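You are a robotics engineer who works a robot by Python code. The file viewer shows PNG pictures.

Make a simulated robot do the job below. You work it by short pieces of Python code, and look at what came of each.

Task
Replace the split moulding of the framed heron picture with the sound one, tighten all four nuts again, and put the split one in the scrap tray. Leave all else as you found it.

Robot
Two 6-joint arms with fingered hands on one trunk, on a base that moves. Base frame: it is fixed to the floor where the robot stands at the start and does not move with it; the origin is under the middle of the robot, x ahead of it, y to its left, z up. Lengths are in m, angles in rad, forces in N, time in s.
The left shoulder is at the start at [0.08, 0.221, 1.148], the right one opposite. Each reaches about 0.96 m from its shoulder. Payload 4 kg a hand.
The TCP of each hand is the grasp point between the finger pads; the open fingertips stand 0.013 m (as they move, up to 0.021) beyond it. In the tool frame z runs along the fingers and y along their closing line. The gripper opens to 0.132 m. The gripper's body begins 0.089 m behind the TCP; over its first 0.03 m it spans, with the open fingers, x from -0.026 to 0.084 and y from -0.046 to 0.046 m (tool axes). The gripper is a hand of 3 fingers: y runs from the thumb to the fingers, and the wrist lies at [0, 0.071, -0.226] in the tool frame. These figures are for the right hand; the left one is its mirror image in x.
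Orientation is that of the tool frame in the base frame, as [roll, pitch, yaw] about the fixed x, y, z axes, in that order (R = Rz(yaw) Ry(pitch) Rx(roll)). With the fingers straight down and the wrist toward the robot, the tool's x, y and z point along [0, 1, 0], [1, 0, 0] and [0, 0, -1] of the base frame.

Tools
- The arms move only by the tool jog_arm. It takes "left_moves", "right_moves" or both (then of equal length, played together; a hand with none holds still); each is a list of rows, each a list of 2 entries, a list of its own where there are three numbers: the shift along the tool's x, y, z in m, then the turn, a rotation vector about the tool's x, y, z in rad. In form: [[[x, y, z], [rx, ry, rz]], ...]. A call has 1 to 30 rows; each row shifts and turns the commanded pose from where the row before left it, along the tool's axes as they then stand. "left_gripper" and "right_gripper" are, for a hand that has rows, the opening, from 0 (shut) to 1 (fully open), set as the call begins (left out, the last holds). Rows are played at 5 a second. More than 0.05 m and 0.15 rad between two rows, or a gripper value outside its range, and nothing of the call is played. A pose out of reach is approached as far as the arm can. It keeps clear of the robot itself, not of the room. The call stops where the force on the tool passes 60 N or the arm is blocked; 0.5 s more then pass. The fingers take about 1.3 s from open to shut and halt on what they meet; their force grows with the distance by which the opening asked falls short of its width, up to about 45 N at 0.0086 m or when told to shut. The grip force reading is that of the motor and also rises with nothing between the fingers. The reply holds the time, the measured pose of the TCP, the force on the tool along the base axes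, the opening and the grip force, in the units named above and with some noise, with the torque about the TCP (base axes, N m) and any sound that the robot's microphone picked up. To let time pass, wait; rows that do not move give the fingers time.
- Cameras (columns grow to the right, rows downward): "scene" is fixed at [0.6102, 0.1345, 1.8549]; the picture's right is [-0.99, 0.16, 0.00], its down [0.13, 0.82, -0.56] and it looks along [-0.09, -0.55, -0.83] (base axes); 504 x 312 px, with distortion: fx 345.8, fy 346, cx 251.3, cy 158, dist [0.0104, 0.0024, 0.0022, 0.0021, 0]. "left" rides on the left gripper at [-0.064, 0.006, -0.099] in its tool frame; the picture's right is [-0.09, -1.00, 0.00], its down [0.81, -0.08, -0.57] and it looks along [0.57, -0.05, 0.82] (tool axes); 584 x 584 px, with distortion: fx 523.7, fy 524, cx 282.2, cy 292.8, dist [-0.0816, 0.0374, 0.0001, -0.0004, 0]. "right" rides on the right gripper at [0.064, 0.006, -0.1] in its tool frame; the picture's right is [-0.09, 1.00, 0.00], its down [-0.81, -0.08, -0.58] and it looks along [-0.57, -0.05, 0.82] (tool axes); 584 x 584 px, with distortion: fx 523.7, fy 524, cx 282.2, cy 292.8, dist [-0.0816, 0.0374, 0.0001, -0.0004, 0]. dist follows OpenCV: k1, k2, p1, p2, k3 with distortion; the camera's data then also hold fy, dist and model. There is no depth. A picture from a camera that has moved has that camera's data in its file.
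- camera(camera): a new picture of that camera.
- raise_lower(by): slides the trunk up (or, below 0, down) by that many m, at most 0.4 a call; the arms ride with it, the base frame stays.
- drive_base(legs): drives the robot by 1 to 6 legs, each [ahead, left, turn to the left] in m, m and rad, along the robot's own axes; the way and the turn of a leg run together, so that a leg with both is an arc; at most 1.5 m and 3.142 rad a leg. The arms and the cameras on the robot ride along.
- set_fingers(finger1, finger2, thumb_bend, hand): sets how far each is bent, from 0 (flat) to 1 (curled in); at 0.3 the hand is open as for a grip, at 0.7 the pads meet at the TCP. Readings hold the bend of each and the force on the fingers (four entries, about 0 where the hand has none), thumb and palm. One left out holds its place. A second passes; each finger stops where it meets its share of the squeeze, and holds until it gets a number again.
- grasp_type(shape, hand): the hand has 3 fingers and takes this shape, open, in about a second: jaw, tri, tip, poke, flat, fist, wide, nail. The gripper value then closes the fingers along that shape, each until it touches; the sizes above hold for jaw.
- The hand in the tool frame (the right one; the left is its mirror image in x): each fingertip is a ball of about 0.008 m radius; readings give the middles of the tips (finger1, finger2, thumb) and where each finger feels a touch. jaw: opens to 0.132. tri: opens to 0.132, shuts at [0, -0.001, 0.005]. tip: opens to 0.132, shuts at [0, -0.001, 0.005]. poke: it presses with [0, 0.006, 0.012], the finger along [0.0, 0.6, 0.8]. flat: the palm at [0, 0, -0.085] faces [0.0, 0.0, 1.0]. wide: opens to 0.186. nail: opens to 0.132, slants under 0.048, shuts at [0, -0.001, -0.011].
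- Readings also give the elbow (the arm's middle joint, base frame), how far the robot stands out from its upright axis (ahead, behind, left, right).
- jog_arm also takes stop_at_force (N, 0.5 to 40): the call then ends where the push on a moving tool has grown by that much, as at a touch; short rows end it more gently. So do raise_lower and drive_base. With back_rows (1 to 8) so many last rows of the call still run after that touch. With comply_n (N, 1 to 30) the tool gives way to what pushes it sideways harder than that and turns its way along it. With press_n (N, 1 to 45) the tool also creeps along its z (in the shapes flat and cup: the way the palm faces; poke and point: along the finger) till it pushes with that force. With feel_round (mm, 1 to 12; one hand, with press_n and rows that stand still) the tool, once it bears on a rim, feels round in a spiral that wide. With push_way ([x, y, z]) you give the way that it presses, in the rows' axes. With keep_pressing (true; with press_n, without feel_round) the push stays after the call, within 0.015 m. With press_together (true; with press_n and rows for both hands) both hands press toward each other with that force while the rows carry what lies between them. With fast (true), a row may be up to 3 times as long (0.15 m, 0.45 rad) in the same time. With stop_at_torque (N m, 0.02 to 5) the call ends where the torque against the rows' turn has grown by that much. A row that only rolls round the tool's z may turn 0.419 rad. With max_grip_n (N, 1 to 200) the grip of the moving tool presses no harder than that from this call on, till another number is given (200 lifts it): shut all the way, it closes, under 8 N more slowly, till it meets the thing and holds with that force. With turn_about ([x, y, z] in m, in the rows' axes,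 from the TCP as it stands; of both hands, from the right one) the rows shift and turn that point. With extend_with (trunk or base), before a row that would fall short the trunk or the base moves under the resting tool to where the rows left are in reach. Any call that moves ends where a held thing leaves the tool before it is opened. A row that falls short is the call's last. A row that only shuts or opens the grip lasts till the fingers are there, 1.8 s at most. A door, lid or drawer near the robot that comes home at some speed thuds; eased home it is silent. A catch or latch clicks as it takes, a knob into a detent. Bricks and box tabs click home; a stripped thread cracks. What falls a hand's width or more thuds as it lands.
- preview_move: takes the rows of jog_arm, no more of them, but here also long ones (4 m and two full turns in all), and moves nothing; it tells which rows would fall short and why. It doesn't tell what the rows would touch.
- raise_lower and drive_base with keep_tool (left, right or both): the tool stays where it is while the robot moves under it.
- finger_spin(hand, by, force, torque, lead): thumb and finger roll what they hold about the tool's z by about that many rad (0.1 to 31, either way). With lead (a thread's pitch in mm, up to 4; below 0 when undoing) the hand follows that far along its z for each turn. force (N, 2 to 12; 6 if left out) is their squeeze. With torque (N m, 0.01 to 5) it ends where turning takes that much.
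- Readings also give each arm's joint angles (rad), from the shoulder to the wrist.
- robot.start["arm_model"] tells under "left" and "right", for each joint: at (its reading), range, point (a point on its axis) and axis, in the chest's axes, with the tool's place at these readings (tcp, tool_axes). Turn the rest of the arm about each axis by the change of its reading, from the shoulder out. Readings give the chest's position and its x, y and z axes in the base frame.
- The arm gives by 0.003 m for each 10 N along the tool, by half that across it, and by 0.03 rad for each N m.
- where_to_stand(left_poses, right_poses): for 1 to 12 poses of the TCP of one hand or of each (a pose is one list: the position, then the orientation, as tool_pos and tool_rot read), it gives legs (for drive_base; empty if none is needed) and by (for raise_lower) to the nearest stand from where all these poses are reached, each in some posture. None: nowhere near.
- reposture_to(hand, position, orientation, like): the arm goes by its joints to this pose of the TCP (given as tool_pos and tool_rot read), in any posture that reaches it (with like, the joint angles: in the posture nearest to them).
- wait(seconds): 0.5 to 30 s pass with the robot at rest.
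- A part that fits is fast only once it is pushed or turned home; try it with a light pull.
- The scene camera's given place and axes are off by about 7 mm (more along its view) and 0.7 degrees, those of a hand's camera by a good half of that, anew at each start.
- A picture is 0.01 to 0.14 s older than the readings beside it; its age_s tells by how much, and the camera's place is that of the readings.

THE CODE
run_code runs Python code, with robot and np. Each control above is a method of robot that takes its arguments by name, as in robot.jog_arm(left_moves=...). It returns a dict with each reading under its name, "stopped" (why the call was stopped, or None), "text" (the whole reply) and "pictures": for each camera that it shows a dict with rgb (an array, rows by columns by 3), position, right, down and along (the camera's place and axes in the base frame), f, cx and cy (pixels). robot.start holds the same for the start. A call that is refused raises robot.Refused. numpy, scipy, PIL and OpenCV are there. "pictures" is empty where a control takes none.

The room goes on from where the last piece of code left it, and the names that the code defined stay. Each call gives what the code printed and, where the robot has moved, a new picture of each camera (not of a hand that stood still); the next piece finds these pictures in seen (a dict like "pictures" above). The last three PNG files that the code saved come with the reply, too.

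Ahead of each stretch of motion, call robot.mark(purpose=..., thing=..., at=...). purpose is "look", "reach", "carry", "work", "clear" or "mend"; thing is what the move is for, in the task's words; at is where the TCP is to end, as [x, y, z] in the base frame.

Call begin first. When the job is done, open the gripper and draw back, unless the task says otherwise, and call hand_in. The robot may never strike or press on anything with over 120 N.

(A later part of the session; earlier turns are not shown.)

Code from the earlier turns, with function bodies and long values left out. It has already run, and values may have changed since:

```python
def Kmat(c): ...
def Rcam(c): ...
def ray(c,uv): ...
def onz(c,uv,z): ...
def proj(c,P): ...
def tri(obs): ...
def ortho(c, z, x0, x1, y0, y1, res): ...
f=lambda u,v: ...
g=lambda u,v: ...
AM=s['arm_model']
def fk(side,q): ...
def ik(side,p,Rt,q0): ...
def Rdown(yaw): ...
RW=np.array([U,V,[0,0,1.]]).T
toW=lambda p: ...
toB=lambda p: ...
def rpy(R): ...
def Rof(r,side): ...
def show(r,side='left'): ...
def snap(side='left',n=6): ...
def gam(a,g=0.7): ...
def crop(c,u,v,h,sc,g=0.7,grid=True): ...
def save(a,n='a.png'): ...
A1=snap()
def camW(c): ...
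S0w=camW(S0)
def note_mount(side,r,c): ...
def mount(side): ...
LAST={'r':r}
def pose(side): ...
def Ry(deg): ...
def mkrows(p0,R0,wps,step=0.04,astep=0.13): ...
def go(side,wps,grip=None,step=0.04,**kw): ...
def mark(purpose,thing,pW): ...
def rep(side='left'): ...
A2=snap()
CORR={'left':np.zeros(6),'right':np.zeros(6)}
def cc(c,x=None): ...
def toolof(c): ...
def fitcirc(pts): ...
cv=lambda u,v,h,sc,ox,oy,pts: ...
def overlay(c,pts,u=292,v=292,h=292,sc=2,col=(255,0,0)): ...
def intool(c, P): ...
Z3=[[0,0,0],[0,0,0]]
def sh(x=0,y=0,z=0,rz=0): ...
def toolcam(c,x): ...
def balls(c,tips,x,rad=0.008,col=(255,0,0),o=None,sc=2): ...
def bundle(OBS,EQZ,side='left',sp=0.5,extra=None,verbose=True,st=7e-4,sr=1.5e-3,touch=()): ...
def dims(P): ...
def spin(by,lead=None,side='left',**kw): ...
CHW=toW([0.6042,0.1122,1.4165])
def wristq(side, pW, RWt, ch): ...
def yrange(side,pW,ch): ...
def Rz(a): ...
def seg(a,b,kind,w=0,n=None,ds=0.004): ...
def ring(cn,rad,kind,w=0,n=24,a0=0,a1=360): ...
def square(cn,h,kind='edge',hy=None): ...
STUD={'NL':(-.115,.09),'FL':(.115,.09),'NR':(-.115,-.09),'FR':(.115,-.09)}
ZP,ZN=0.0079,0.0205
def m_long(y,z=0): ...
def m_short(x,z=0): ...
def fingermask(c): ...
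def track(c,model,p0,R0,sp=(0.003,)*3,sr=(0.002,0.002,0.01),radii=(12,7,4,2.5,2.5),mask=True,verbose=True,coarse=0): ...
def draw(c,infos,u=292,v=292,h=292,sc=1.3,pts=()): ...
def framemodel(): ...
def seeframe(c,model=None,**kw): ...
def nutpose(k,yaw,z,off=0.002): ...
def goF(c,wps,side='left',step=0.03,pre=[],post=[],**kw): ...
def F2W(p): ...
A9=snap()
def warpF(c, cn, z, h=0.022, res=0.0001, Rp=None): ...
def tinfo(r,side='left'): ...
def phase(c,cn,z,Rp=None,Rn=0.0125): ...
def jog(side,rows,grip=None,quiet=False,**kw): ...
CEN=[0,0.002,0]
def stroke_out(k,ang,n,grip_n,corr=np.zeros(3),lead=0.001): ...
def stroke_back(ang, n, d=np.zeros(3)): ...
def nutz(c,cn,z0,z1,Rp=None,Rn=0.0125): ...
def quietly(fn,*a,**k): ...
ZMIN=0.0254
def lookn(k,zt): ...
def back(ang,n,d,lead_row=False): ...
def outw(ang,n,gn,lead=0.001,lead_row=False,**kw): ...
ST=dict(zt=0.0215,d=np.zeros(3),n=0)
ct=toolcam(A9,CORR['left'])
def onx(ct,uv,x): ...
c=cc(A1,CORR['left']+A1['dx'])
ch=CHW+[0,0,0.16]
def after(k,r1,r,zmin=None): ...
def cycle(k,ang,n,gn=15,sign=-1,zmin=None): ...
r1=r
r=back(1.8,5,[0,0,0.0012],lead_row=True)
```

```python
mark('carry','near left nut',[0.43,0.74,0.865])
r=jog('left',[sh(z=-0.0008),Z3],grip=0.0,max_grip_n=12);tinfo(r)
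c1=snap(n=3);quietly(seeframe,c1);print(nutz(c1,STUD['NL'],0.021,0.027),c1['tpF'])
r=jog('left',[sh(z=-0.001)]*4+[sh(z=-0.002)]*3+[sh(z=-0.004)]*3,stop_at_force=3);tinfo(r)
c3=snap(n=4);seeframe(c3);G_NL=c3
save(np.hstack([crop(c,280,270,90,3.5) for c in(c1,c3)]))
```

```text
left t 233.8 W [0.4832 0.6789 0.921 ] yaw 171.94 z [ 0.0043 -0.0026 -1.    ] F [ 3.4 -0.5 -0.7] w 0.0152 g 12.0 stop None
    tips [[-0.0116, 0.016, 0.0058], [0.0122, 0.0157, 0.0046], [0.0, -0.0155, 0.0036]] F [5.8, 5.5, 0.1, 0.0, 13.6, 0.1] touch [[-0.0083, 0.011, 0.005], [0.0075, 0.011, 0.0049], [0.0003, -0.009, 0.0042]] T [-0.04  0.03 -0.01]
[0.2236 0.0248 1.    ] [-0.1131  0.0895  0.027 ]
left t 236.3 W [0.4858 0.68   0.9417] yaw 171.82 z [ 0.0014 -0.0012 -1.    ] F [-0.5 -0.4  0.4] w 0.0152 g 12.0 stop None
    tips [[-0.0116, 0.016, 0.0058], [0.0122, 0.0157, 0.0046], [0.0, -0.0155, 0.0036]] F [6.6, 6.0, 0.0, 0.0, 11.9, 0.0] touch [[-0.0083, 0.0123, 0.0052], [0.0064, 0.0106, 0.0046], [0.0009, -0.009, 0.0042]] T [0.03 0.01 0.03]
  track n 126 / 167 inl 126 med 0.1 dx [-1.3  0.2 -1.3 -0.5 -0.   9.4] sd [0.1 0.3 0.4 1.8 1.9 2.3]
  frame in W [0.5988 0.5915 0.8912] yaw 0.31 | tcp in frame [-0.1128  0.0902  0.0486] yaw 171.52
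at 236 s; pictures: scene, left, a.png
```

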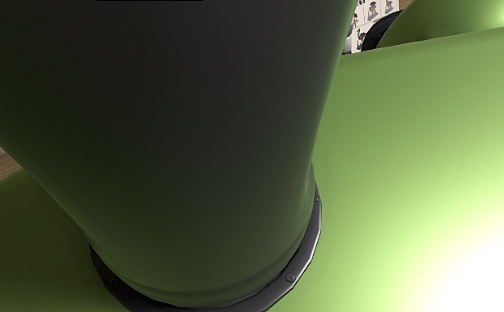

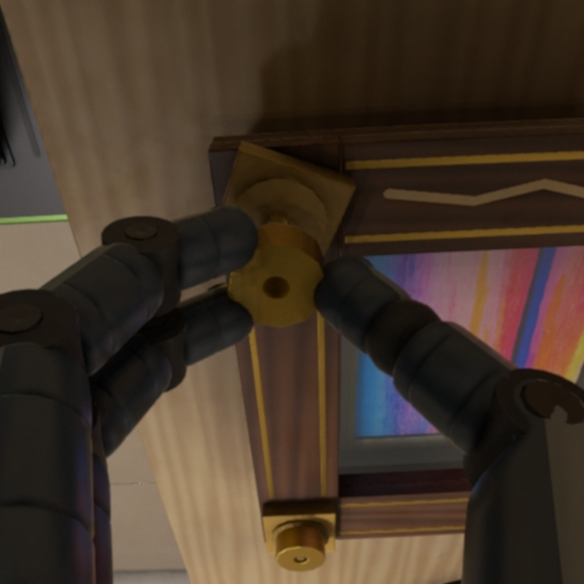

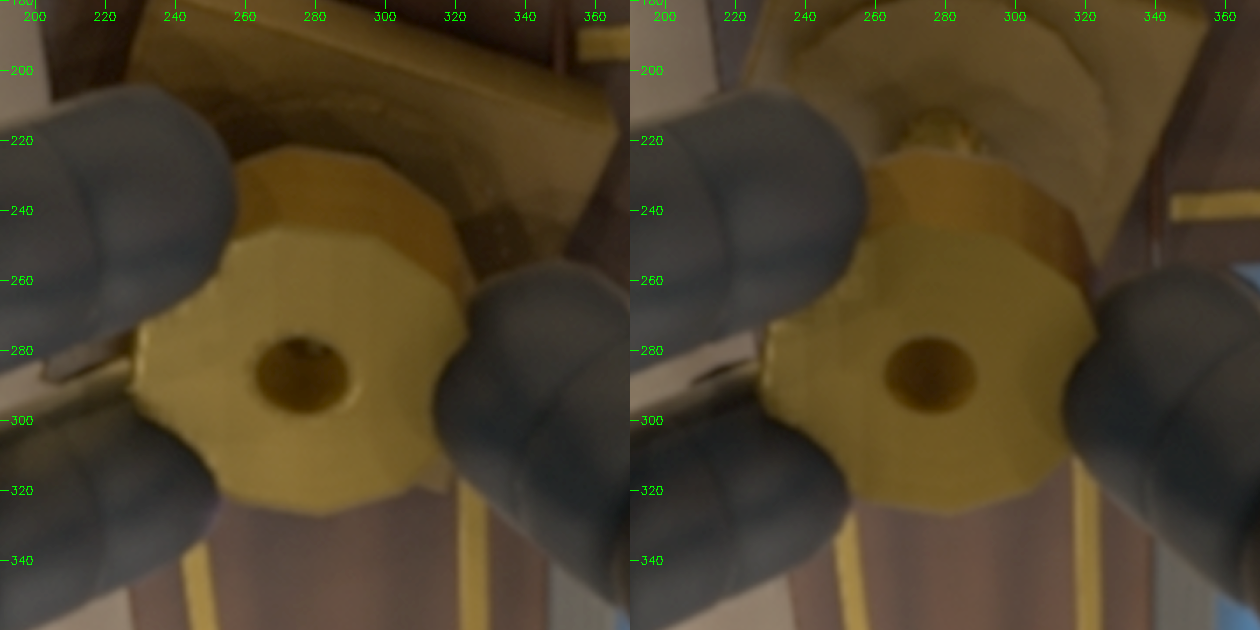

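```python
SPOT={'nNL':np.array([0.435,0.748]),'nFL':np.array([0.435,0.795])}
R_=Ry(-175)
r=go('left',[([0.452,0.73,0.935],R_),([0.437,0.746,0.905],R_),([0.435,0.748,0.873],R_,0.016)],step=0.03)
r=jog('left',[sh(z=0.0012)]*14,stop_at_force=2);tinfo(r);rep()
```

```text
left t 238.3 W [0.4338 0.7468 0.8755] yaw -175.17 z [-0.005   0.0046 -1.    ] F [0.2 0.9 0.4] w 0.0151 g 11.9 stop None
left t 241.2 W [0.4346 0.7472 0.8655] yaw -175.17 z [-0.005   0.0046 -1.    ] F [-0.3  1.1  0.1] w 0.0139 g 12.0 stop stopped in row 12 (left hand): the force on the tool changed by as much as was asked; the commanded pose now lies on the row's line, as far along as the tool got
    ["stopped in row 12 (left hand): the force on the tool changed by as much as was asked; the commanded pose now lies on the row's line, as far along as the tool got"]
    tips [[-0.0116, 0.016, 0.0058], [0.0122, 0.0157, 0.0046], [0.0, -0.0155, 0.0036]] F [6.6, 6.0, 0.0, 0.0, 11.7, 0.1] touch [[-0.0078, 0.0107, 0.0054], [0.0065, 0.0108, 0.0057], [0.0013, -0.0091, 0.0039]] T [ 0.01  0.01 -0.01]
  pose [0.4342 0.7491 0.8632] yaw -175.13 z [-0.0042  0.0051 -1.    ]
at 241 s; pictures: scene, left
```

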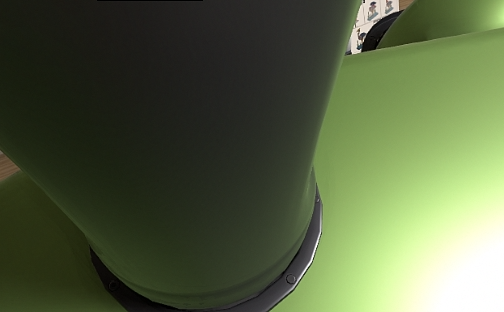

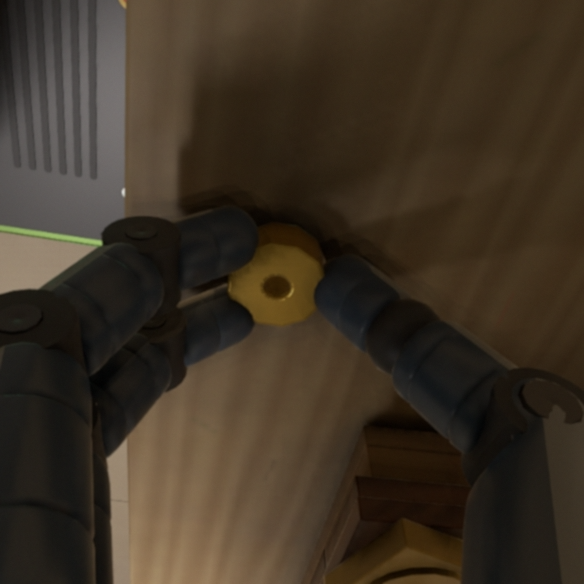

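```python
mark('clear','near left nut',[0.435,0.748,0.93])
r=jog('left',[Z3],grip=0.034/0.132,quiet=True)
LAY={'nNL':snap(n=3)};print(toolof(LAY['nNL'])[0])
FR_={'p':np.array([0.5990,0.5908,0.8922]),'R':Rz(np.radians(-0.1))}
pt,Rt=nutpose('NR',-208,0.040)
mark('reach','near right nut',F2W(pt))
r=go('left',[([0.435,0.748,0.90],Ry(-175),0.02),([0.44,0.73,0.935],Ry(-179)),([0.475,0.54,0.945],Ry(-204),0.045),(F2W(pt),FR_['R']@Rt,0.02)])
C1=snap(n=3);seeframe(C1)
pv=robot.preview_move(left_moves=[sh(z=0.015)]+[sh(rz=-0.25)]*24);print(pv['text'])
```

```text
[0.4338 0.749  0.8627]
left t 246.2 W [0.484  0.4989 0.9357] yaw 152.16 z [ 0.0032 -0.0017 -1.    ] F [-0.   0.2  0.3] w 0.0338 g 0.0 stop None
  track n 55 / 55 inl 55 med 0.08 dx [ 0.3 -0.7  0.5 -0.1  0.1  6.9] sd [0.2 0.4 0.7 2.  2.  3.5]
  frame in W [0.5993 0.5901 0.8927] yaw 0.30 | tcp in frame [-0.1149 -0.0909  0.0436] yaw 151.88
left hand would fall short: row 11, 12, 13, 14, 15, 16, 25 (row 11: joint 5 at its end (1 is at the shoulder); short by 0.001 m and 0.227 rad; no clear posture reaches the last pose from here; it does with the base 0.1 m ahead and 0.0 to the left; it does with the tool turned by [-0.244, 0.105, 0.0] rad about the base axes; with extend_with the robot looks for a place from which the rows are in reach)
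left fingertips at the last pose, as now bent (base frame): [[0.657, -0.264, 0.915], [0.635, -0.254, 0.915], [0.625, -0.307, 0.915]]
at 246 s; pictures: scene, left
```

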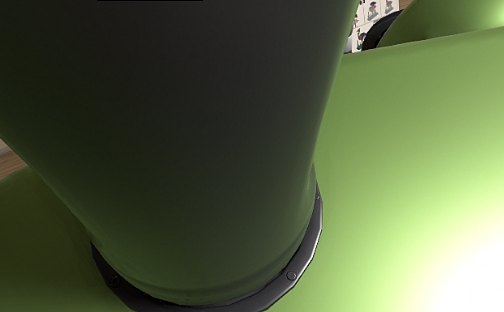

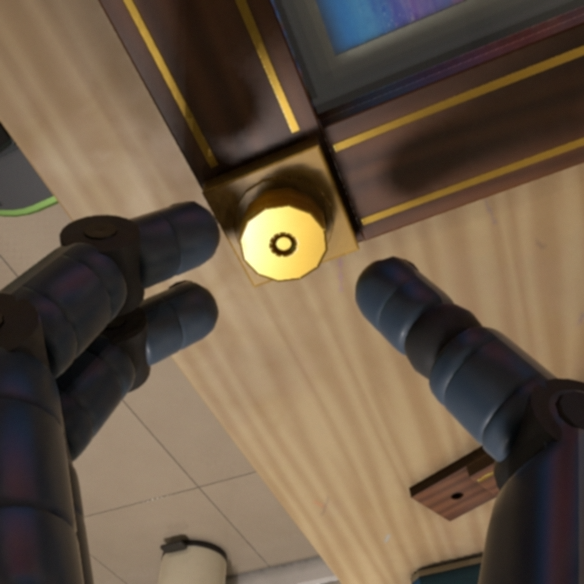

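```python
def settle_at(c,k,yaw,z,grip=None,step=0.006):
    pt,Rt=nutpose(k,yaw,z);d=pt-c['tpF'];mid=pt.copy();mid[2]=max(z+0.008,min(c['tpF'][2],z+0.012))
    r=goF(c,([(mid,Rt,0.012)] if c['tpF'][2]>z+0.009 else [])+[(pt,Rt,step)],post=[Z3],grip=grip,quiet=True)
    c=snap(n=3);p,R,inf=quietly(seeframe,c);print('nut axis in tool',p+R@np.r_[STUD[k],ZN],'tcp z',c['tpF'][2].round(4),'F',toW(r['left_ft_force']).round(1));return c
mark('work','near right nut',F2W(np.r_[STUD['NR'],0.026]))
c=settle_at(C1,'NR',-208,0.0258);print(nutz(c,STUD['NR'],0.018,0.023))
r=jog('left',[Z3],grip=0.0,max_grip_n=200);tinfo(r)
r=jog('left',[sh(rz=-0.08)]*5,turn_about=CEN,stop_at_torque=0.7);tinfo(r)
c2=snap(n=3);seeframe(c2);print(nutz(c2,STUD['NR'],0.018,0.023))
save(np.hstack([warpF(x,STUD['NR'],ZN,h=0.02) for x in(c,c2)]))
```

```text
nut axis in tool [0.0004 0.0019 0.0049] tcp z 0.0253 F [-0.1 -0.2  0.1]
[0.3452 0.0204 1.    ]
left t 248.6 W [0.4871 0.5009 0.9165] yaw 152.27 z [-0.0081  0.0031 -1.    ] F [ 2.5 -0.2  1. ] w 0.0153 g 35.7 stop None
    tips [[-0.0122, 0.0142, 0.0055], [0.0121, 0.0143, 0.0042], [0.0004, -0.0117, 0.0024]] F [15.4, 16.1, 0.0, 0.0, 31.3, 0.1] touch [[-0.0066, 0.0118, 0.0125], [0.0072, 0.0115, 0.01], [0.0006, -0.009, 0.0021]] T [0.05 0.14 0.05]
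left t 250.4 W [0.4887 0.5009 0.9182] yaw 174.80 z [ 0.0021  0.0058 -1.    ] F [0.8 2.3 5.5] w 0.0152 g 44.8 stop None
    tips [[-0.0122, 0.0142, 0.0055], [0.0114, 0.0149, 0.0054], [0.0003, -0.0073, -0.0014]] F [28.9, 19.9, 0.0, 0.1, 53.5, 0.0] touch [[-0.0062, 0.0119, 0.0135], [0.007, 0.0132, 0.0109], [0.0033, -0.0085, 0.0079]] T [ 0.06 -0.15 -0.15]
  track n 52 / 53 inl 52 med 0.14 dx [ 1.6  1.2 -0.5 -0.2 -0.1  7.4] sd [0.2 0.4 0.7 2.  2.  3.8]
  frame in W [0.6006 0.592  0.8917] yaw 0.33 | tcp in frame [-0.1115 -0.0899  0.0258] yaw 174.52
[ 0.1281  0.0204 -9.    ]
at 250 s; pictures: scene, left, a.png
```

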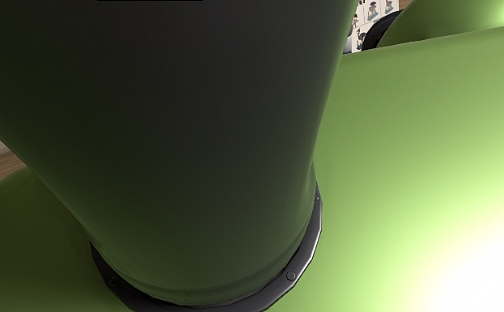

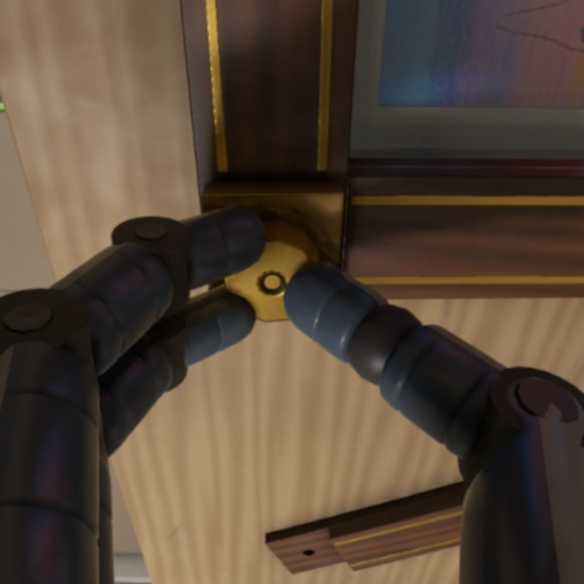

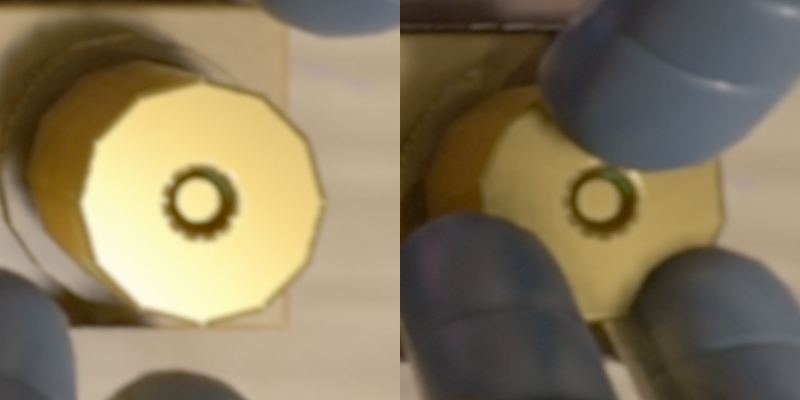

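```python
ZMIN=0.0258
r1=jog('left',[sh(z=-0.00006,rz=-0.2)]*3+[sh(z=-0.00006,rz=-0.3)]*4,turn_about=[0,0.003,0]);tinfo(r1)
ST=dict(zt=ZN,d=np.zeros(3),n=0)
r=back(2.2,6,[0,0,0.0003],lead_row=True);after('NR',r1,r)
for i in range(7): cycle('NR',2.2,6)
save(np.hstack([warpF(ST['c'],STUD['NR'],ZN,h=0.025)]))
```

```text
left t 252.5 W [0.4845 0.505  0.9198] yaw -81.95 z [-0.0062  0.0078 -1.    ] F [1.5 1.2 4.7] w 0.0151 g 44.7 stop None
    tips [[-0.0122, 0.0142, 0.0055], [0.0125, 0.0139, 0.0045], [0.0003, -0.0073, -0.0014]] F [26.2, 22.5, 0.0, 0.0, 47.9, 0.0] touch [[-0.0065, 0.0113, 0.0126], [0.0079, 0.0133, 0.0114], [0.0031, -0.0086, 0.0093]] T [0.08 0.05 0.02]
1 t 255.6 w 0.0151 F [2. 1. 5.] Tz 0.02 | rise 0.3 ph 3 err [ 0.4 -1.5  0.6] fr [0.601 0.59 ]
2 t 261.4 w 0.0158 F [ 3. -0.  0.] Tz 0.01 | rise 0.6 ph 7 err [0.3 0.7 0.3] fr [0.601 0.589]
3 t 267.1 w 0.0172 F [-1.  2. -0.] Tz -0.02 | rise 0.9 ph -9 err [-0.1  0.2 -0. ] fr [0.6  0.59]
4 t 273.2 w 0.0166 F [-0.  0. -0.] Tz -0.02 | rise 1.3 ph -1 err [-0.8  0.6  0.7] fr [0.6  0.59]
5 t 278.5 w 0.0171 F [3. 3. 0.] Tz -0.01 | rise 1.7 ph -3 err [-0.3 -0.5  0.4] fr [0.601 0.589]
6 t 284.0 w 0.0176 F [ 2. -0. -3.] Tz -0.02 | rise 2.1 ph -3 err [ 0.  -0.2  1. ] fr [0.6  0.59]
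7 t 289.5 w 0.0177 F [ 2. -1.  0.] Tz -0.05 | rise 0.9 ph 7 err [1.6 2.7 0.6] fr [0.599 0.591]
8 t 295.2 w 0.0188 F [-1.  2. -0.] Tz -0.08 | rise 2.7 ph 3 err [-0.5 -0.9  0.7] fr [0.602 0.59 ]
at 295 s; pictures: scene, left, a.png
```

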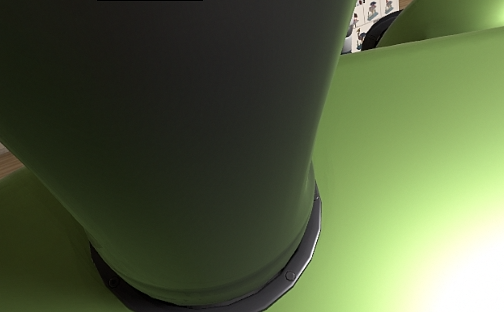

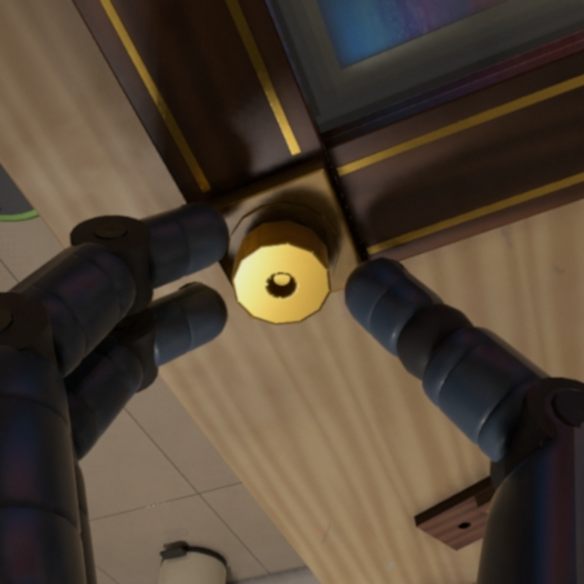

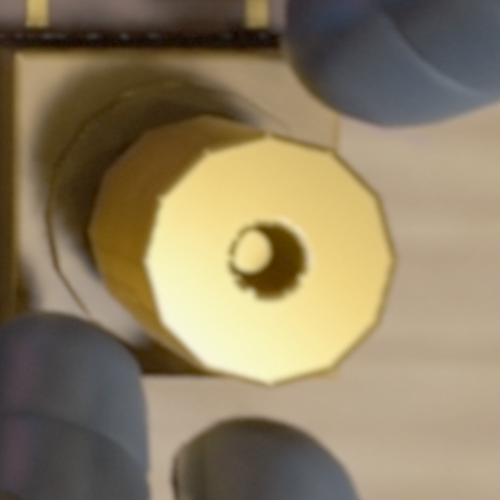

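```python
def finish_off(k,ang,n,maxn=3):
    for i in range(maxn):
        r1=outw(-ang,n,14,lead_row=True)
        r2=jog('left',[sh(z=-0.0007)]*5+[sh(z=-0.002)]*3+[sh(z=-0.004)]*3,stop_at_force=3,quiet=True)
        c=snap(n=2);quietly(seeframe,c);print('pull',r2['stopped'] and r2['stopped'][:18],c['tpF'],r2['left_width'],r2['left_grasp_force'])
        if not r2['stopped']: return c
        if c['tpF'][2]>0.031: return c
        r=back(ang,n,[0,0,c['tpF'][2]-0.0262],lead_row=True);after(k,r1,r)
c=finish_off('NR',2.2,6);tinfo(LAST['r'])
cC=cc(C1);print('sound near hole',onz(cC,(457,495),0.857),onz(cc(A1,CORR['left']+A1['dx']),(80,474.3),0.857),onz(cc(A1,CORR['left']+A1['dx']),(300.5,453.3),0.857))
```

```text
['left hand out of reach, approached as far as the arm can: row 6 (row 6: joint 5 at its end (1 is at the shoulder); short by 0.004 m and 0.0 rad)']
pull None [-0.1162 -0.0894  0.026 ] 0.0161 14.2
    tips [[-0.0116, 0.0149, 0.0044], [0.0123, 0.0133, 0.0053], [-0.0001, -0.0175, 0.0027]] F [6.1, 6.8, 0.0, 0.0, 11.3, 0.0] touch [[-0.0063, 0.0099, 0.0047], [0.0079, 0.01, 0.0052], [0.0003, -0.0101, 0.0024]] T [-0.01 -0.01 -0.04]
sound near hole [0.5031 0.2681 0.857 ] [0.503  0.2701 0.857 ] [0.7124 0.3651 0.857 ]
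at 299 s; pictures: scene, left
```

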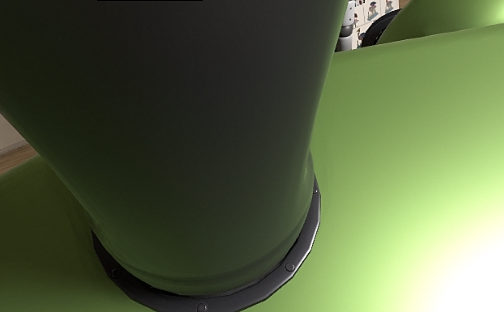

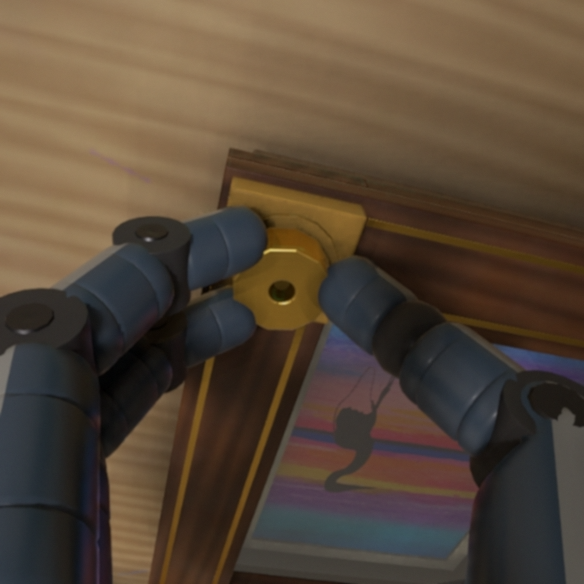

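```python
r1=LAST['r'];r=back(2.2,6,[0,0,0],lead_row=True);after('NR',r1,r);print(ST['c']['tpF'])
```

```text
9 t 302.7 w 0.0161 F [ 4.  1. -3.] Tz -0.04 | rise 3.1 ph -1 err [-0.8  1.1  3.6] fr [0.6   0.591]
[-0.1126 -0.0921  0.0294]
at 303 s; pictures: scene, left
```

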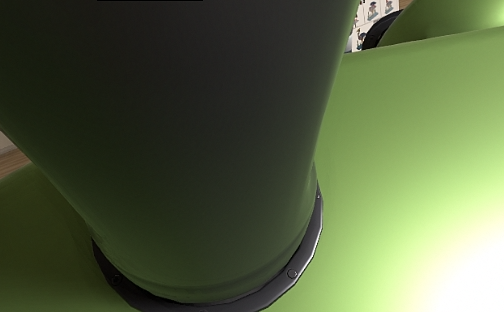

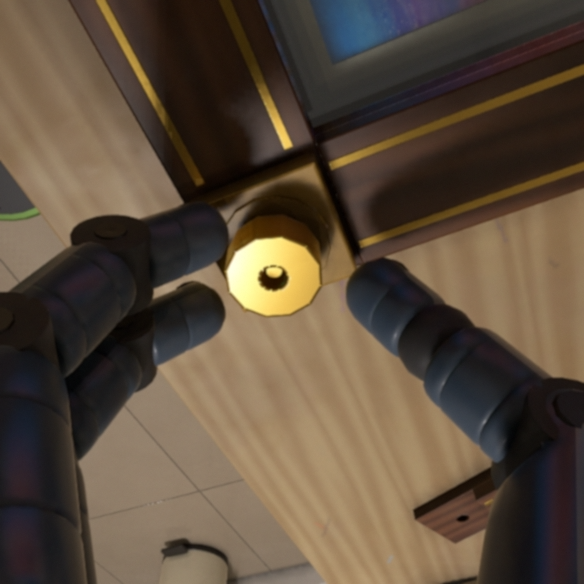

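```python
jog('left',[sh(-0.0005,0.0006,0.0028)],quiet=True)
c=finish_off('NR',1.8,5);tinfo(LAST['r'])
```

```text
left t 307.6 W [0.4843 0.5026 0.919 ] yaw -104.81 z [-0.0014 -0.0013 -1.    ] F [ 1.2 -0.8  0. ] w 0.0169 g 9.9 stop stopped in row 5 (left hand): the force on the tool changed by as much as was asked; the commanded pose now lies on the row's line, as far along as the tool got
    ["stopped in row 5 (left hand): the force on the tool changed by as much as was asked; the commanded pose now lies on the row's line, as far along as the tool got"]
pull stopped in row 5 ( [-0.1153 -0.0885  0.026 ] 0.0169 9.9
10 t 310.2 w 0.0175 F [-1.  2. -0.] Tz -0.06 | rise 3.3 ph 11 err [-0.3 -1.5  1.2] fr [0.6   0.591]
left t 314.6 W [0.484  0.504  0.9191] yaw -104.87 z [-0.0021 -0.0001 -1.    ] F [ 1.8 -1.3  0.1] w 0.0156 g 14.0 stop stopped in row 6 (left hand): the force on the tool changed by as much as was asked; the commanded pose now lies on the row's line, as far along as the tool got
    ["stopped in row 6 (left hand): the force on the tool changed by as much as was asked; the commanded pose now lies on the row's line, as far along as the tool got"]
pull stopped in row 6 ( [-0.1149 -0.0889  0.0266] 0.0156 14.0
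11 t 317.2 w 0.0156 F [ 5. -2.  1.] Tz -0.02 | rise 3.6 ph -3 err [-1.   0.5  1.9] fr [0.599 0.591]
left t 321.3 W [0.4848 0.5049 0.919 ] yaw -104.64 z [ 0.0007  0.0025 -1.    ] F [1.7 1.3 0.2] w 0.017 g 13.8 stop stopped in row 5 (left hand): the force on the tool changed by as much as was asked; the commanded pose now lies on the row's line, as far along as the tool got
    ["stopped in row 5 (left hand): the force on the tool changed by as much as was asked; the commanded pose now lies on the row's line, as far along as the tool got"]
pull stopped in row 5 ( [-0.1144 -0.0886  0.0263] 0.017 13.8
12 t 323.9 w 0.0176 F [2. 3. 1.] Tz -0.02 | rise 3.8 ph -1 err [-0.9  1.1  1.7] fr [0.599 0.591]
    tips [[-0.0116, 0.0217, 0.0057], [0.0124, 0.0232, 0.0049], [-0.0006, -0.024, 0.0037]] F [0.0, 0.1, 0.1, 0.0, 0.1, 0.0] touch None T [-0.    0.02  0.  ]
at 324 s; pictures: scene
```

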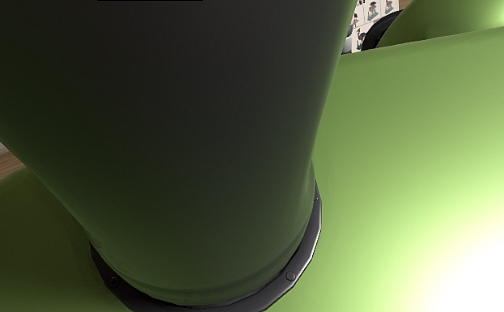

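```python
jog('left',[sh(-0.0005,0.0005,0.0006)],quiet=True)
c=finish_off('NR',1.8,5,maxn=2);tinfo(LAST['r'])
```

```text
pull None [-0.115  -0.0898  0.048 ] 0.0168 13.8
    tips [[-0.0118, 0.0153, 0.0049], [0.0121, 0.015, 0.0051], [-0.0005, -0.0169, 0.0032]] F [8.8, 7.1, 0.0, 0.1, 12.1, 0.1] touch [[-0.0084, 0.0109, 0.0051], [0.0074, 0.0126, 0.0043], [0.0006, -0.0098, 0.0029]] T [-0.01 -0.01 -0.01]
at 330 s; pictures: scene, left
```

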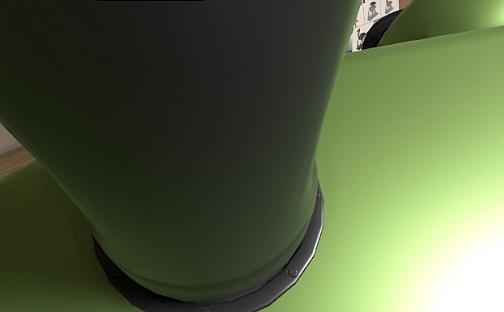

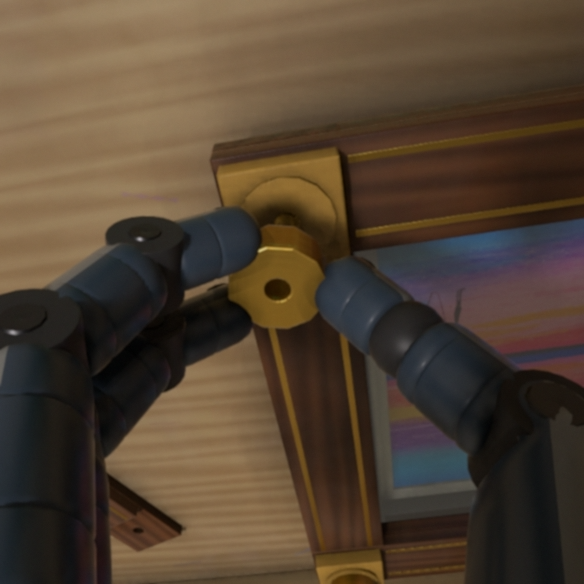

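```python
mark('carry','near right nut',[0.435,0.385,0.865])
r=robot.drive_base(legs=[[0.03,-0.105,0.0]]);show(r);print([l for l in r['text'].split('\n') if not l.startswith(('left_','right_'))])
R_=Ry(-130)
r=go('left',[([0.435,0.385,0.945],R_)],step=0.03)
r=robot.raise_lower(by=-0.068);show(r);print(r['chest position']);rep()
```

```text
left t 332.0 W [0.5133 0.4021 0.9424] yaw -104.93 z [ 0.0002  0.0006 -1.    ] F [-0.1  0.7 -0.5] w 0.0169 g 13.9 stop None
['clock: 332.0', 'trunk travel left (down, up): [-0.829, 0.011]', 'robot x, y, heading: [0.5176, 0.0485, -1.211]', 'stands out: [0.526, 0.29, 0.323, 0.293]', 'chest position: [0.5199, 0.0486, 1.5769]', 'chest axes: [[0.349, -0.9371, -0.0017], [0.9371, 0.349, -0.0014], [0.0019, -0.0011, 1.0]]']
left t 333.4 W [0.4331 0.3836 0.943 ] yaw -129.97 z [ 0.0013  0.0062 -1.    ] F [-0.1 -0.2 -0.7] w 0.0169 g 13.6 stop None
left t 334.4 W [0.4335 0.3827 0.935 ] yaw -130.08 z [-0.0027  0.0015 -1.    ] F [-0.2  0.6  0.1] w 0.0169 g 13.7 stop the arm was blocked (arm near the robot's body); the commanded pose is now the measured one
[0.5166, 0.0464, 1.5674]
  pose [0.4342 0.3835 0.9337] yaw -130.04 z [-0.0032  0.0006 -1.    ]
at 334 s; pictures: scene, right, left
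```

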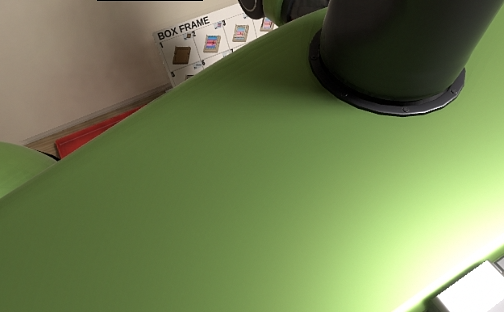

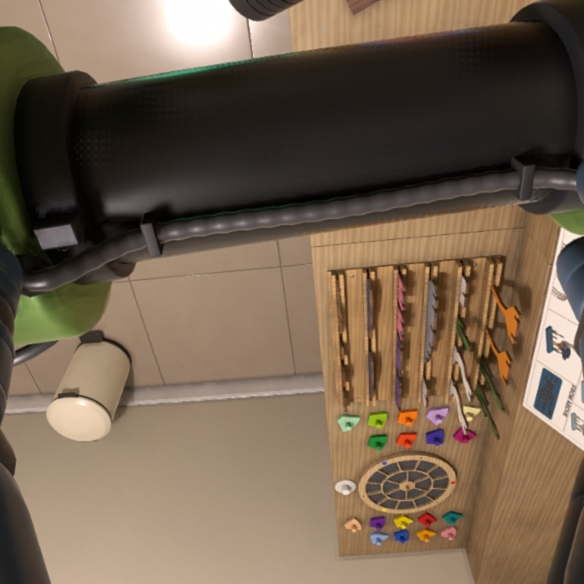

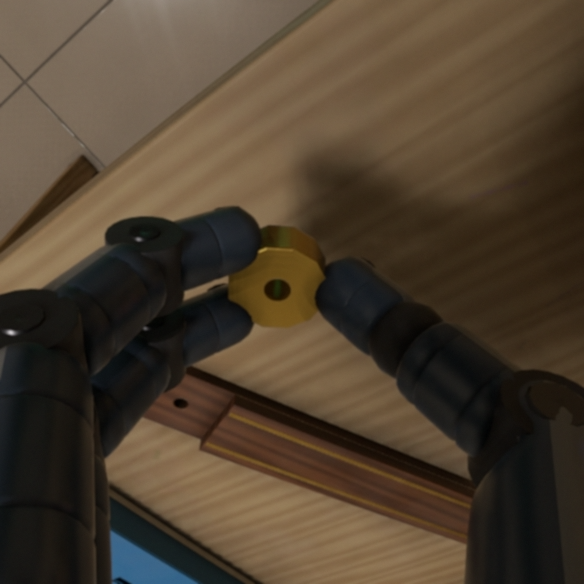

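```python
print(r['left_joint angles'],toW(r['left_elbow']),toW(r['chest position']),r['text'].split('\n')[-6:])
def pvw(wps,side='left',start=None):
    p0,R0=start or pose(side);rows=mkrows(p0,R0,wps,0.05)
    if len(rows)>30: rows=mkrows(p0,R0,wps,0.2,0.5)
    print(len(rows),robot.preview_move(**{side+'_moves':rows})['text'].split('\n')[0])
pvw([([0.435,0.385,0.864],Ry(-130))])
pvw([([0.47,0.40,0.864],Ry(-130))])
pvw([([0.435,0.44,0.935],Ry(-180)),([0.435,0.44,0.864],Ry(-180))])
```

```text
[-1.157, 0.14, 0.0, 1.422, -0.644, -1.852, -1.206] [0.2487 0.6433 1.203 ] [0.1357 0.5006 1.5674] ['robot x, y, heading: [0.5176, 0.0484, -1.211]', 'stands out: [0.526, 0.29, 0.314, 0.296]', 'chest position: [0.5166, 0.0464, 1.5674]', 'chest axes: [[0.3487, -0.9372, -0.0022], [0.9372, 0.3487, 0.0007], [0.0001, -0.0023, 1.0]]', 'stops so far: 1', "stopped: the arm was blocked (arm near the robot's body); the commanded pose is now the measured one"]
2 every row is in reach
2 every row is in reach
9 every row is in reach
at 334 s; pictures: scene
```

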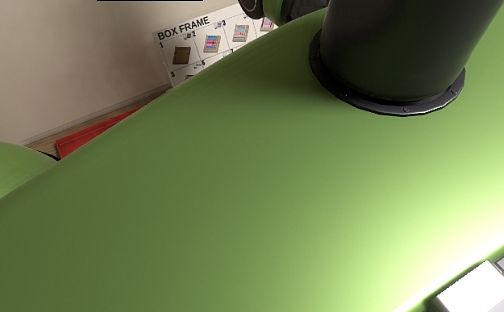

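```python
SPOT['nNR']=np.array([0.445,0.385])
r=go('left',[([0.445,0.385,0.895],Ry(-130)),([0.445,0.385,0.870],Ry(-130),0.013)],step=0.025)
r=jog('left',[sh(z=0.0012)]*12,stop_at_force=2);tinfo(r);rep()
```

```text
left t 336.3 W [0.445  0.3843 0.8684] yaw -130.08 z [-0.0027  0.0015 -1.    ] F [ 0.1 -0.5 -1.1] w 0.0169 g 13.9 stop None
    ['stops so far: 1']
left t 338.3 W [0.4453 0.3837 0.8641] yaw -130.08 z [-0.004  -0.0001 -1.    ] F [-0.7 -0.6  0.2] w 0.0173 g 14.0 stop stopped in row 7 (left hand): the force on the tool changed by as much as was asked; the commanded pose now lies on the row's line, as far along as the tool got
    ['stops so far: 1', "stopped in row 7 (left hand): the force on the tool changed by as much as was asked; the commanded pose now lies on the row's line, as far along as the tool got"]
    tips [[-0.0118, 0.0153, 0.0049], [0.0121, 0.015, 0.0051], [-0.0005, -0.0169, 0.0032]] F [8.8, 7.3, 0.1, 0.0, 12.3, 0.1] touch [[-0.0079, 0.0109, 0.0055], [0.007, 0.0124, 0.0051], [0.0007, -0.0096, 0.0025]] T [0.   0.   0.03]
  pose [0.4455 0.3856 0.8632] yaw -130.07 z [-0.0036  0.0017 -1.    ]
at 338 s; pictures: scene, left
```

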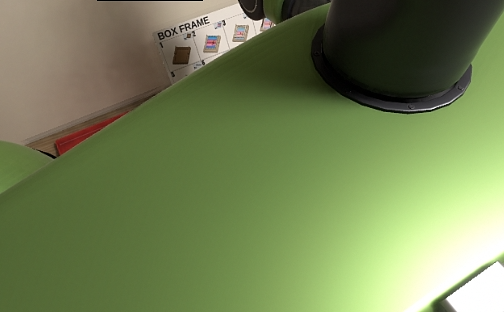

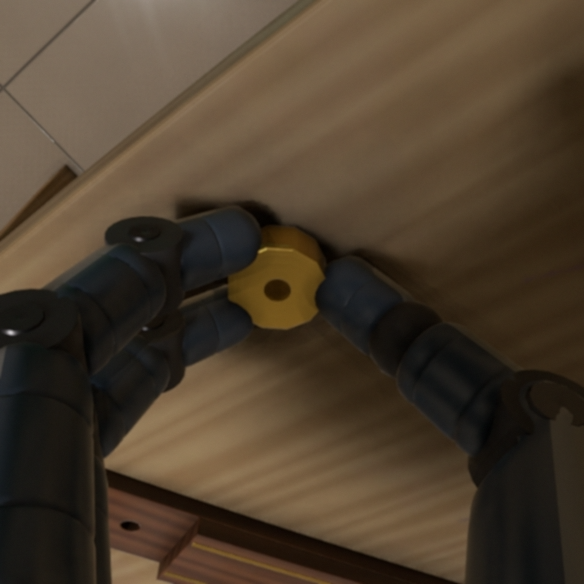

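```python
mark('clear','near right nut',[0.445,0.385,0.92])
r=jog('left',[Z3],grip=0.034/0.132,quiet=True)
LAY['nNR']=snap(n=3);print(toolof(LAY['nNR'])[0])
FR_={'p':np.array([0.6000,0.5905,0.8922]),'R':Rz(np.radians(0.2))}
pt,Rt=nutpose('FR',-140,0.12)
mark('reach','far right nut',F2W(np.r_[STUD['FR'],0.026]))
r=go('left',[([0.445,0.385,0.895],Ry(-130),0.02),([0.50,0.41,0.955],Ry(-132),0.045),(F2W(pt),FR_['R']@Rt,0.045)])
r=robot.raise_lower(by=-0.062);show(r);print(r['chest position'])
D1=snap(n=3);seeframe(D1)
save(draw(D1,[D1['inf']],sc=1.6))
```

```text
['stops so far: 1']
[0.4458 0.3865 0.8619]
left t 342.7 W [0.7153 0.5004 1.0154] yaw -139.93 z [ 0.0058 -0.0029 -1.    ] F [ 0.1 -0.1 -0.4] w 0.0335 g 0.1 stop None
    ['stops so far: 1']
left t 343.7 W [0.7154 0.4998 1.0058] yaw -139.82 z [ 0.0037 -0.0034 -1.    ] F [-0.5  1.   0.5] w 0.0335 g 0.2 stop the arm was blocked (arm near the robot's body); the commanded pose is now the measured one
[0.5179, 0.0461, 1.5592]
  track n 45 / 45 inl 45 med 0.08 dx [-2.3  4.6 -1.8  0.1  0.  -3.1] sd [0.4 0.5 1.4 2.  2.  5. ]
  frame in W [0.5977 0.5951 0.8904] yaw 0.02 | tcp in frame [ 0.1185 -0.0933  0.1132] yaw -139.83
at 344 s; pictures: scene, right, left, a.png
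```

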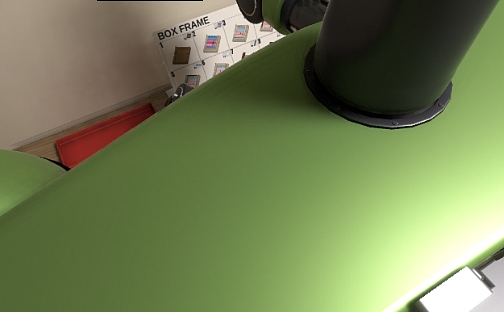

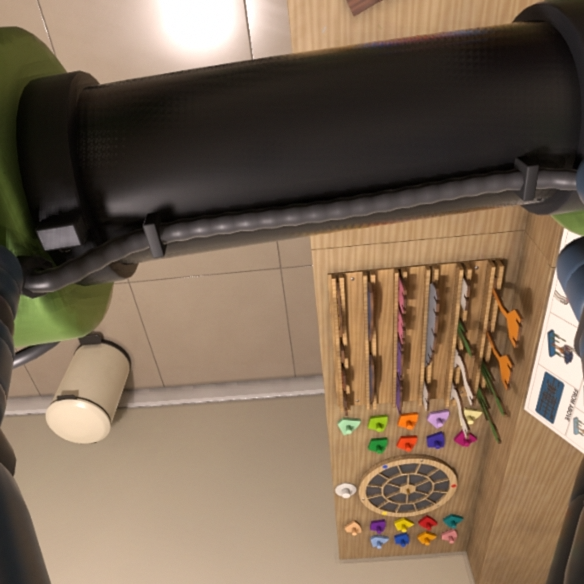

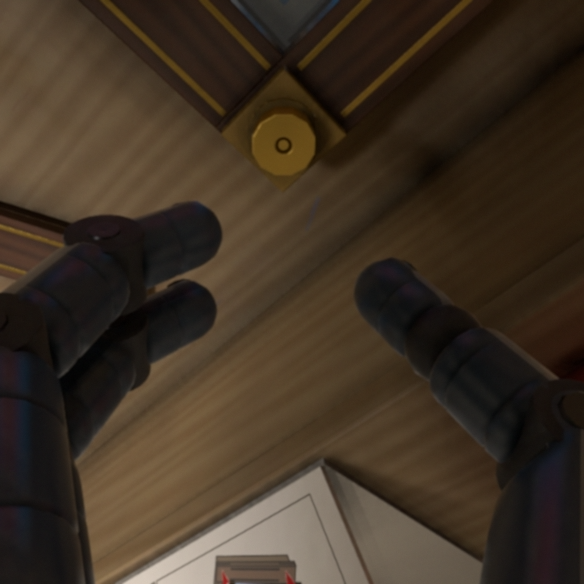

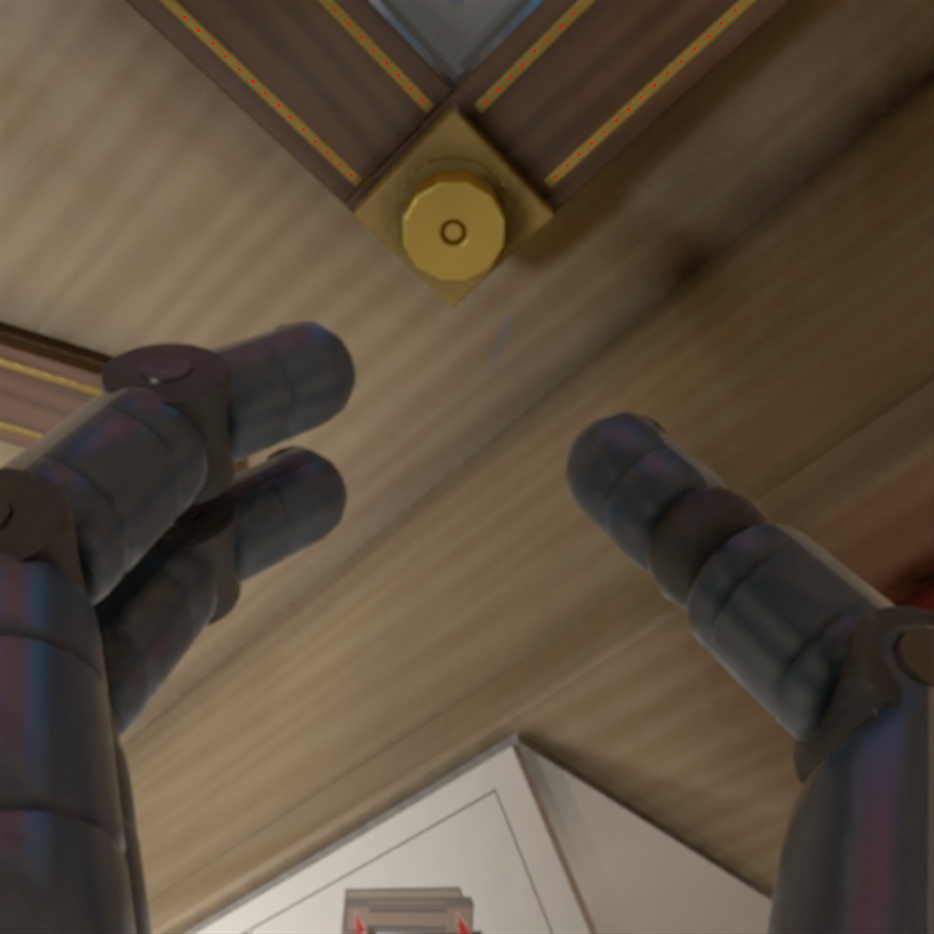

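```python
print(r['right_joint angles'],r['right_tool_pos'],r['right_tool_rot'],r['right_ft_force'])
for dz in(0,0.03,0.06,0.1,0.15):
    print(dz,ik('right',np.array([0.2573,-0.2132,0.0467+dz]),Rdown(0),AM['right']['at']))
print(robot.preview_move(right_moves=[sh(z=-0.02)]*5)['text'].split('\n')[0])
def onF(c,uv,z):
    ct=toolcam(c,CORR[c['side']]);o,d=ray(ct,uv);o=c['fR'].T@(o-c['fp']);d=c['fR'].T@d;return o+d*(z-o[2])/d[2]
zb=0.8495-0.8922
print([onF(D1,(x/1.6,y/1.6),zb) for x,y in[(930,78),(695,275),(480,432),(240,628)]])
for zs in(0.075,0.08,0.09):print([onF(D1,(x/1.6,y/1.6),zs) for x,y in[(900,440),(640,620),(330,815),(517,735)]])
```

```text
[-0.033, 1.333, 0.0, 2.285, -0.023, 1.967, 0.017] [0.4084, -0.2723, 1.6016] [-3.14, 0.0, 0.358] [-0.7, 0.0, -0.1]
0 (array([-0.0304,  1.3334,  0.    ,  2.2763, -0.0213,  1.9721,  0.015 ]), np.float64(5.804180989912142e-12))
0.03 (array([-0.0304,  1.4163,  0.    ,  2.2024, -0.0212,  1.9633,  0.0152]), np.float64(2.2909054918382542e-07))
0.06 (array([-0.0304,  1.4962,  0.    ,  2.1234, -0.0212,  1.9623,  0.0152]), np.float64(3.4058430838180226e-08))
0.1 (array([-0.0303,  1.5995,  0.    ,  2.0102, -0.0213,  1.9721,  0.015 ]), np.float64(2.303616615916292e-08))
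0.15 (array([-0.0303,  1.7258,  0.    ,  1.8553, -0.0215,  2.0008,  0.0143]), np.float64(1.533837031504621e-06))
every row is in reach
[array([ 0.1952,  0.0282, -0.0427]), array([ 0.1971, -0.0585, -0.0427]), array([ 0.1917, -0.1514, -0.0427]), array([ 0.1915, -0.2971, -0.0427])]
[array([ 0.1972, -0.0412,  0.075 ]), array([ 0.2003, -0.1115,  0.075 ]), array([ 0.2013, -0.227 ,  0.075 ]), array([ 0.212 , -0.1617,  0.075 ])]
[array([ 0.1926, -0.0413,  0.08  ]), array([ 0.1955, -0.1091,  0.08  ]), array([ 0.1965, -0.2205,  0.08  ]), array([ 0.2068, -0.1575,  0.08  ])]
[array([ 0.1833, -0.0414,  0.09  ]), array([ 0.186 , -0.1042,  0.09  ]), array([ 0.1869, -0.2075,  0.09  ]), array([ 0.1965, -0.1492,  0.09  ])]
at 344 s; pictures: scene
```

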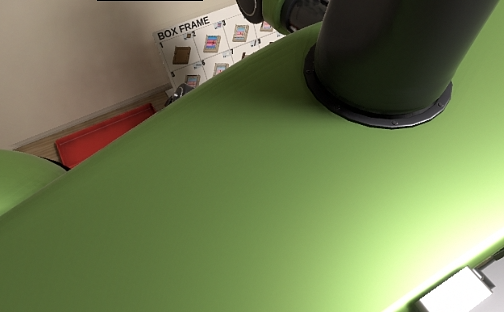

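```python
def jog(side,rows,grip=None,quiet=False,**kw):
    a={side+'_moves':rows}
    if grip is not None:a[side+'_gripper']=float(grip)
    r=robot.jog_arm(**a,**kw);LAST['r']=r
    if not quiet or r['stopped']:
        R=RW.T@Rof(r,side);print(side,'t',r['clock'],'W',toW(r[side+'_tool_pos']),'yaw %.1f'%np.degrees(np.arctan2(R[1,1],R[0,1])),'F',toW(r[side+'_ft_force']).round(1),'w',r[side+'_width'],'g',r[side+'_grasp_force'],'stop',r['stopped'] and r['stopped'][:75])
    extra=[l for l in r['text'].split('\n') if not l.startswith(('left_','right_','clock','trunk travel','robot x','stands out','chest','left joints allow','right joints allow','stops so far','stopped'))]
    if extra: print('   ',extra)
    return r
r=robot.raise_lower(by=-0.055,keep_tool='right');show(r);print(r['chest position'],r['right_joint angles'])
D2=snap(n=3);seeframe(D2)
pt,Rt=nutpose('FR',-180,0.026)
rows=mkrows(D2['tpF'],D2['tRF'],[(pt,Rt)],0.05,0.8)+[sh(rz=-0.15)]*18+[sh(rz=2.7)]+[sh(rz=0.09)]*5
print(len(rows),robot.preview_move(left_moves=rows)['text'].split('\n')[0])
```

```text
left t 345.2 W [0.7156 0.5004 0.9509] yaw -139.82 z [ 0.0037 -0.0034 -1.    ] F [0.3 0.1 0. ] w 0.0335 g 0.0 stop None
[0.5183, 0.0452, 1.5055] [-0.033, 1.482, 0.0, 2.145, -0.023, 1.958, 0.017]
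  track n 54 / 54 inl 54 med 0.13 dx [-1.1  2.7 -0.9 -0.  -0.  -4. ] sd [0.3 0.3 0.8 2.  2.  3.4]
  frame in W [0.5989 0.5932 0.8913] yaw -0.03 | tcp in frame [ 0.1171 -0.0928  0.0583] yaw -139.75
25 left hand would fall short: row 25 (row 25: joint 6 at its end (1 is at the shoulder); short by 0.002 m and 0.122 rad; no clear posture reaches the last pose from here; it does with the base 0.071 m ahead and 0.071 to the left; it does with the tool turned by [-0.175, 0.209, 0.0] rad about the base axes; with extend_with the robot looks for a place from which the rows are in reach)
at 345 s; pictures: scene, left
```

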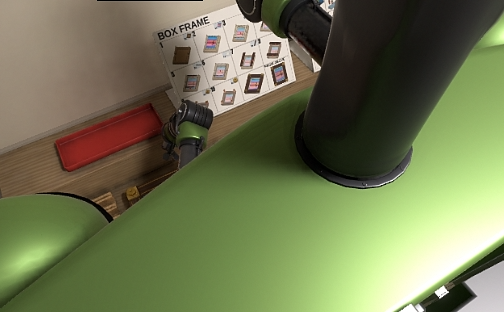

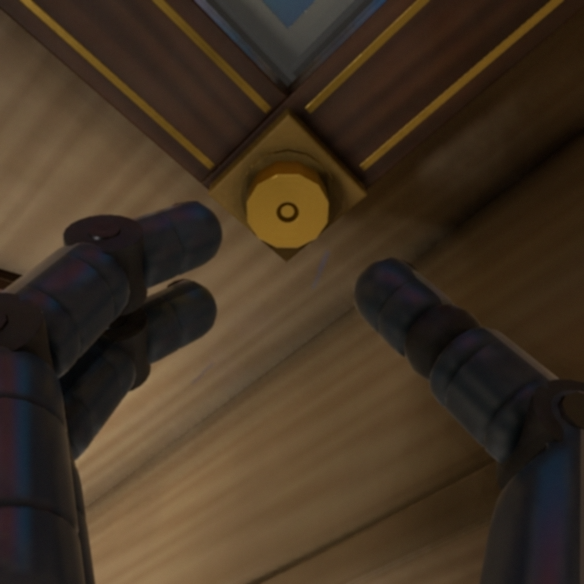

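```python
FR_={'p':np.array([0.5992,0.5925,0.8918]),'R':Rz(np.radians(0.05))}
def settle_at(c,k,yaw,z,grip=None,step=0.006):
    pt,Rt=nutpose(k,yaw,z);mid=pt.copy();mid[2]=z+0.014
    rows=mkrows(c['tpF'],c['tRF'],[(mid,Rt,0.02),(pt,Rt,step)],0.02,0.145)
    r=jog('left',rows+[Z3],grip=grip,quiet=True)
    c=snap(n=3);p,R,inf=quietly(seeframe,c);print('nut axis in tool',p+R@np.r_[STUD[k],ZN],'tcp z',c['tpF'][2].round(4),'F',toW(r['left_ft_force']).round(1));return c
def breakloose(k,c,ang):
    p,R=c['fp'],c['fR'];ax=p+R@np.r_[STUD[k],ZN];e=np.array([ax[0],ax[1]-0.002,c['tpF'][2]-0.0256]);e=np.where(np.abs(e)>0.0005,e*0.8,0)
    if np.abs(e).max()>0: jog('left',[sh(*e)],quiet=True)
    ph0=nutz(c,STUD[k],0.018,0.023)
    r=jog('left',[Z3]+[sh(rz=-0.08)]*5,grip=0.0,max_grip_n=200,turn_about=CEN,stop_at_torque=0.8);tinfo(r)
    c2=snap(n=3);seeframe(c2);print(ph0,nutz(c2,STUD[k],0.018,0.023))
    save(np.hstack([warpF(x,STUD[k],ZN,h=0.02) for x in(c,c2)]));return c2
mark('work','far right nut',F2W(np.r_[STUD['FR'],0.026]))
c=settle_at(D2,'FR',-192,0.0258)
c2=breakloose('FR',c,2.7)
```

```text
nut axis in tool [0.001  0.0029 0.0048] tcp z 0.0253 F [-0.1  0.4  0.9]
left t 351.0 W [0.715  0.5052 0.9171] yaw -169.5 F [3.2 0.6 0.9] w 0.0173 g 45.2 stop None
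    tips [[-0.0123, 0.0148, 0.0051], [0.0122, 0.014, 0.0045], [0.0004, -0.0144, 0.0011]] F [24.5, 24.2, 0.1, 0.0, 42.4, 0.0] touch [[-0.0084, 0.0133, 0.0047], [0.0089, 0.0105, 0.0049], [-0.0016, -0.0088, 0.0025]] T [ 0.01  0.01 -0.16]
  track n 40 / 46 inl 40 med 0.1 dx [-1.2  1.1 -0.4 -0.  -0.   1. ] sd [0.2 0.5 0.7 2.  2.  4.5]
  frame in W [0.598  0.5936 0.8914] yaw 0.10 | tcp in frame [ 0.1177 -0.0898  0.0242] yaw -169.61
[0.3332 0.0206 1.    ] [ 0.1929  0.02   -3.    ]
at 351 s; pictures: scene, left, a.png
```

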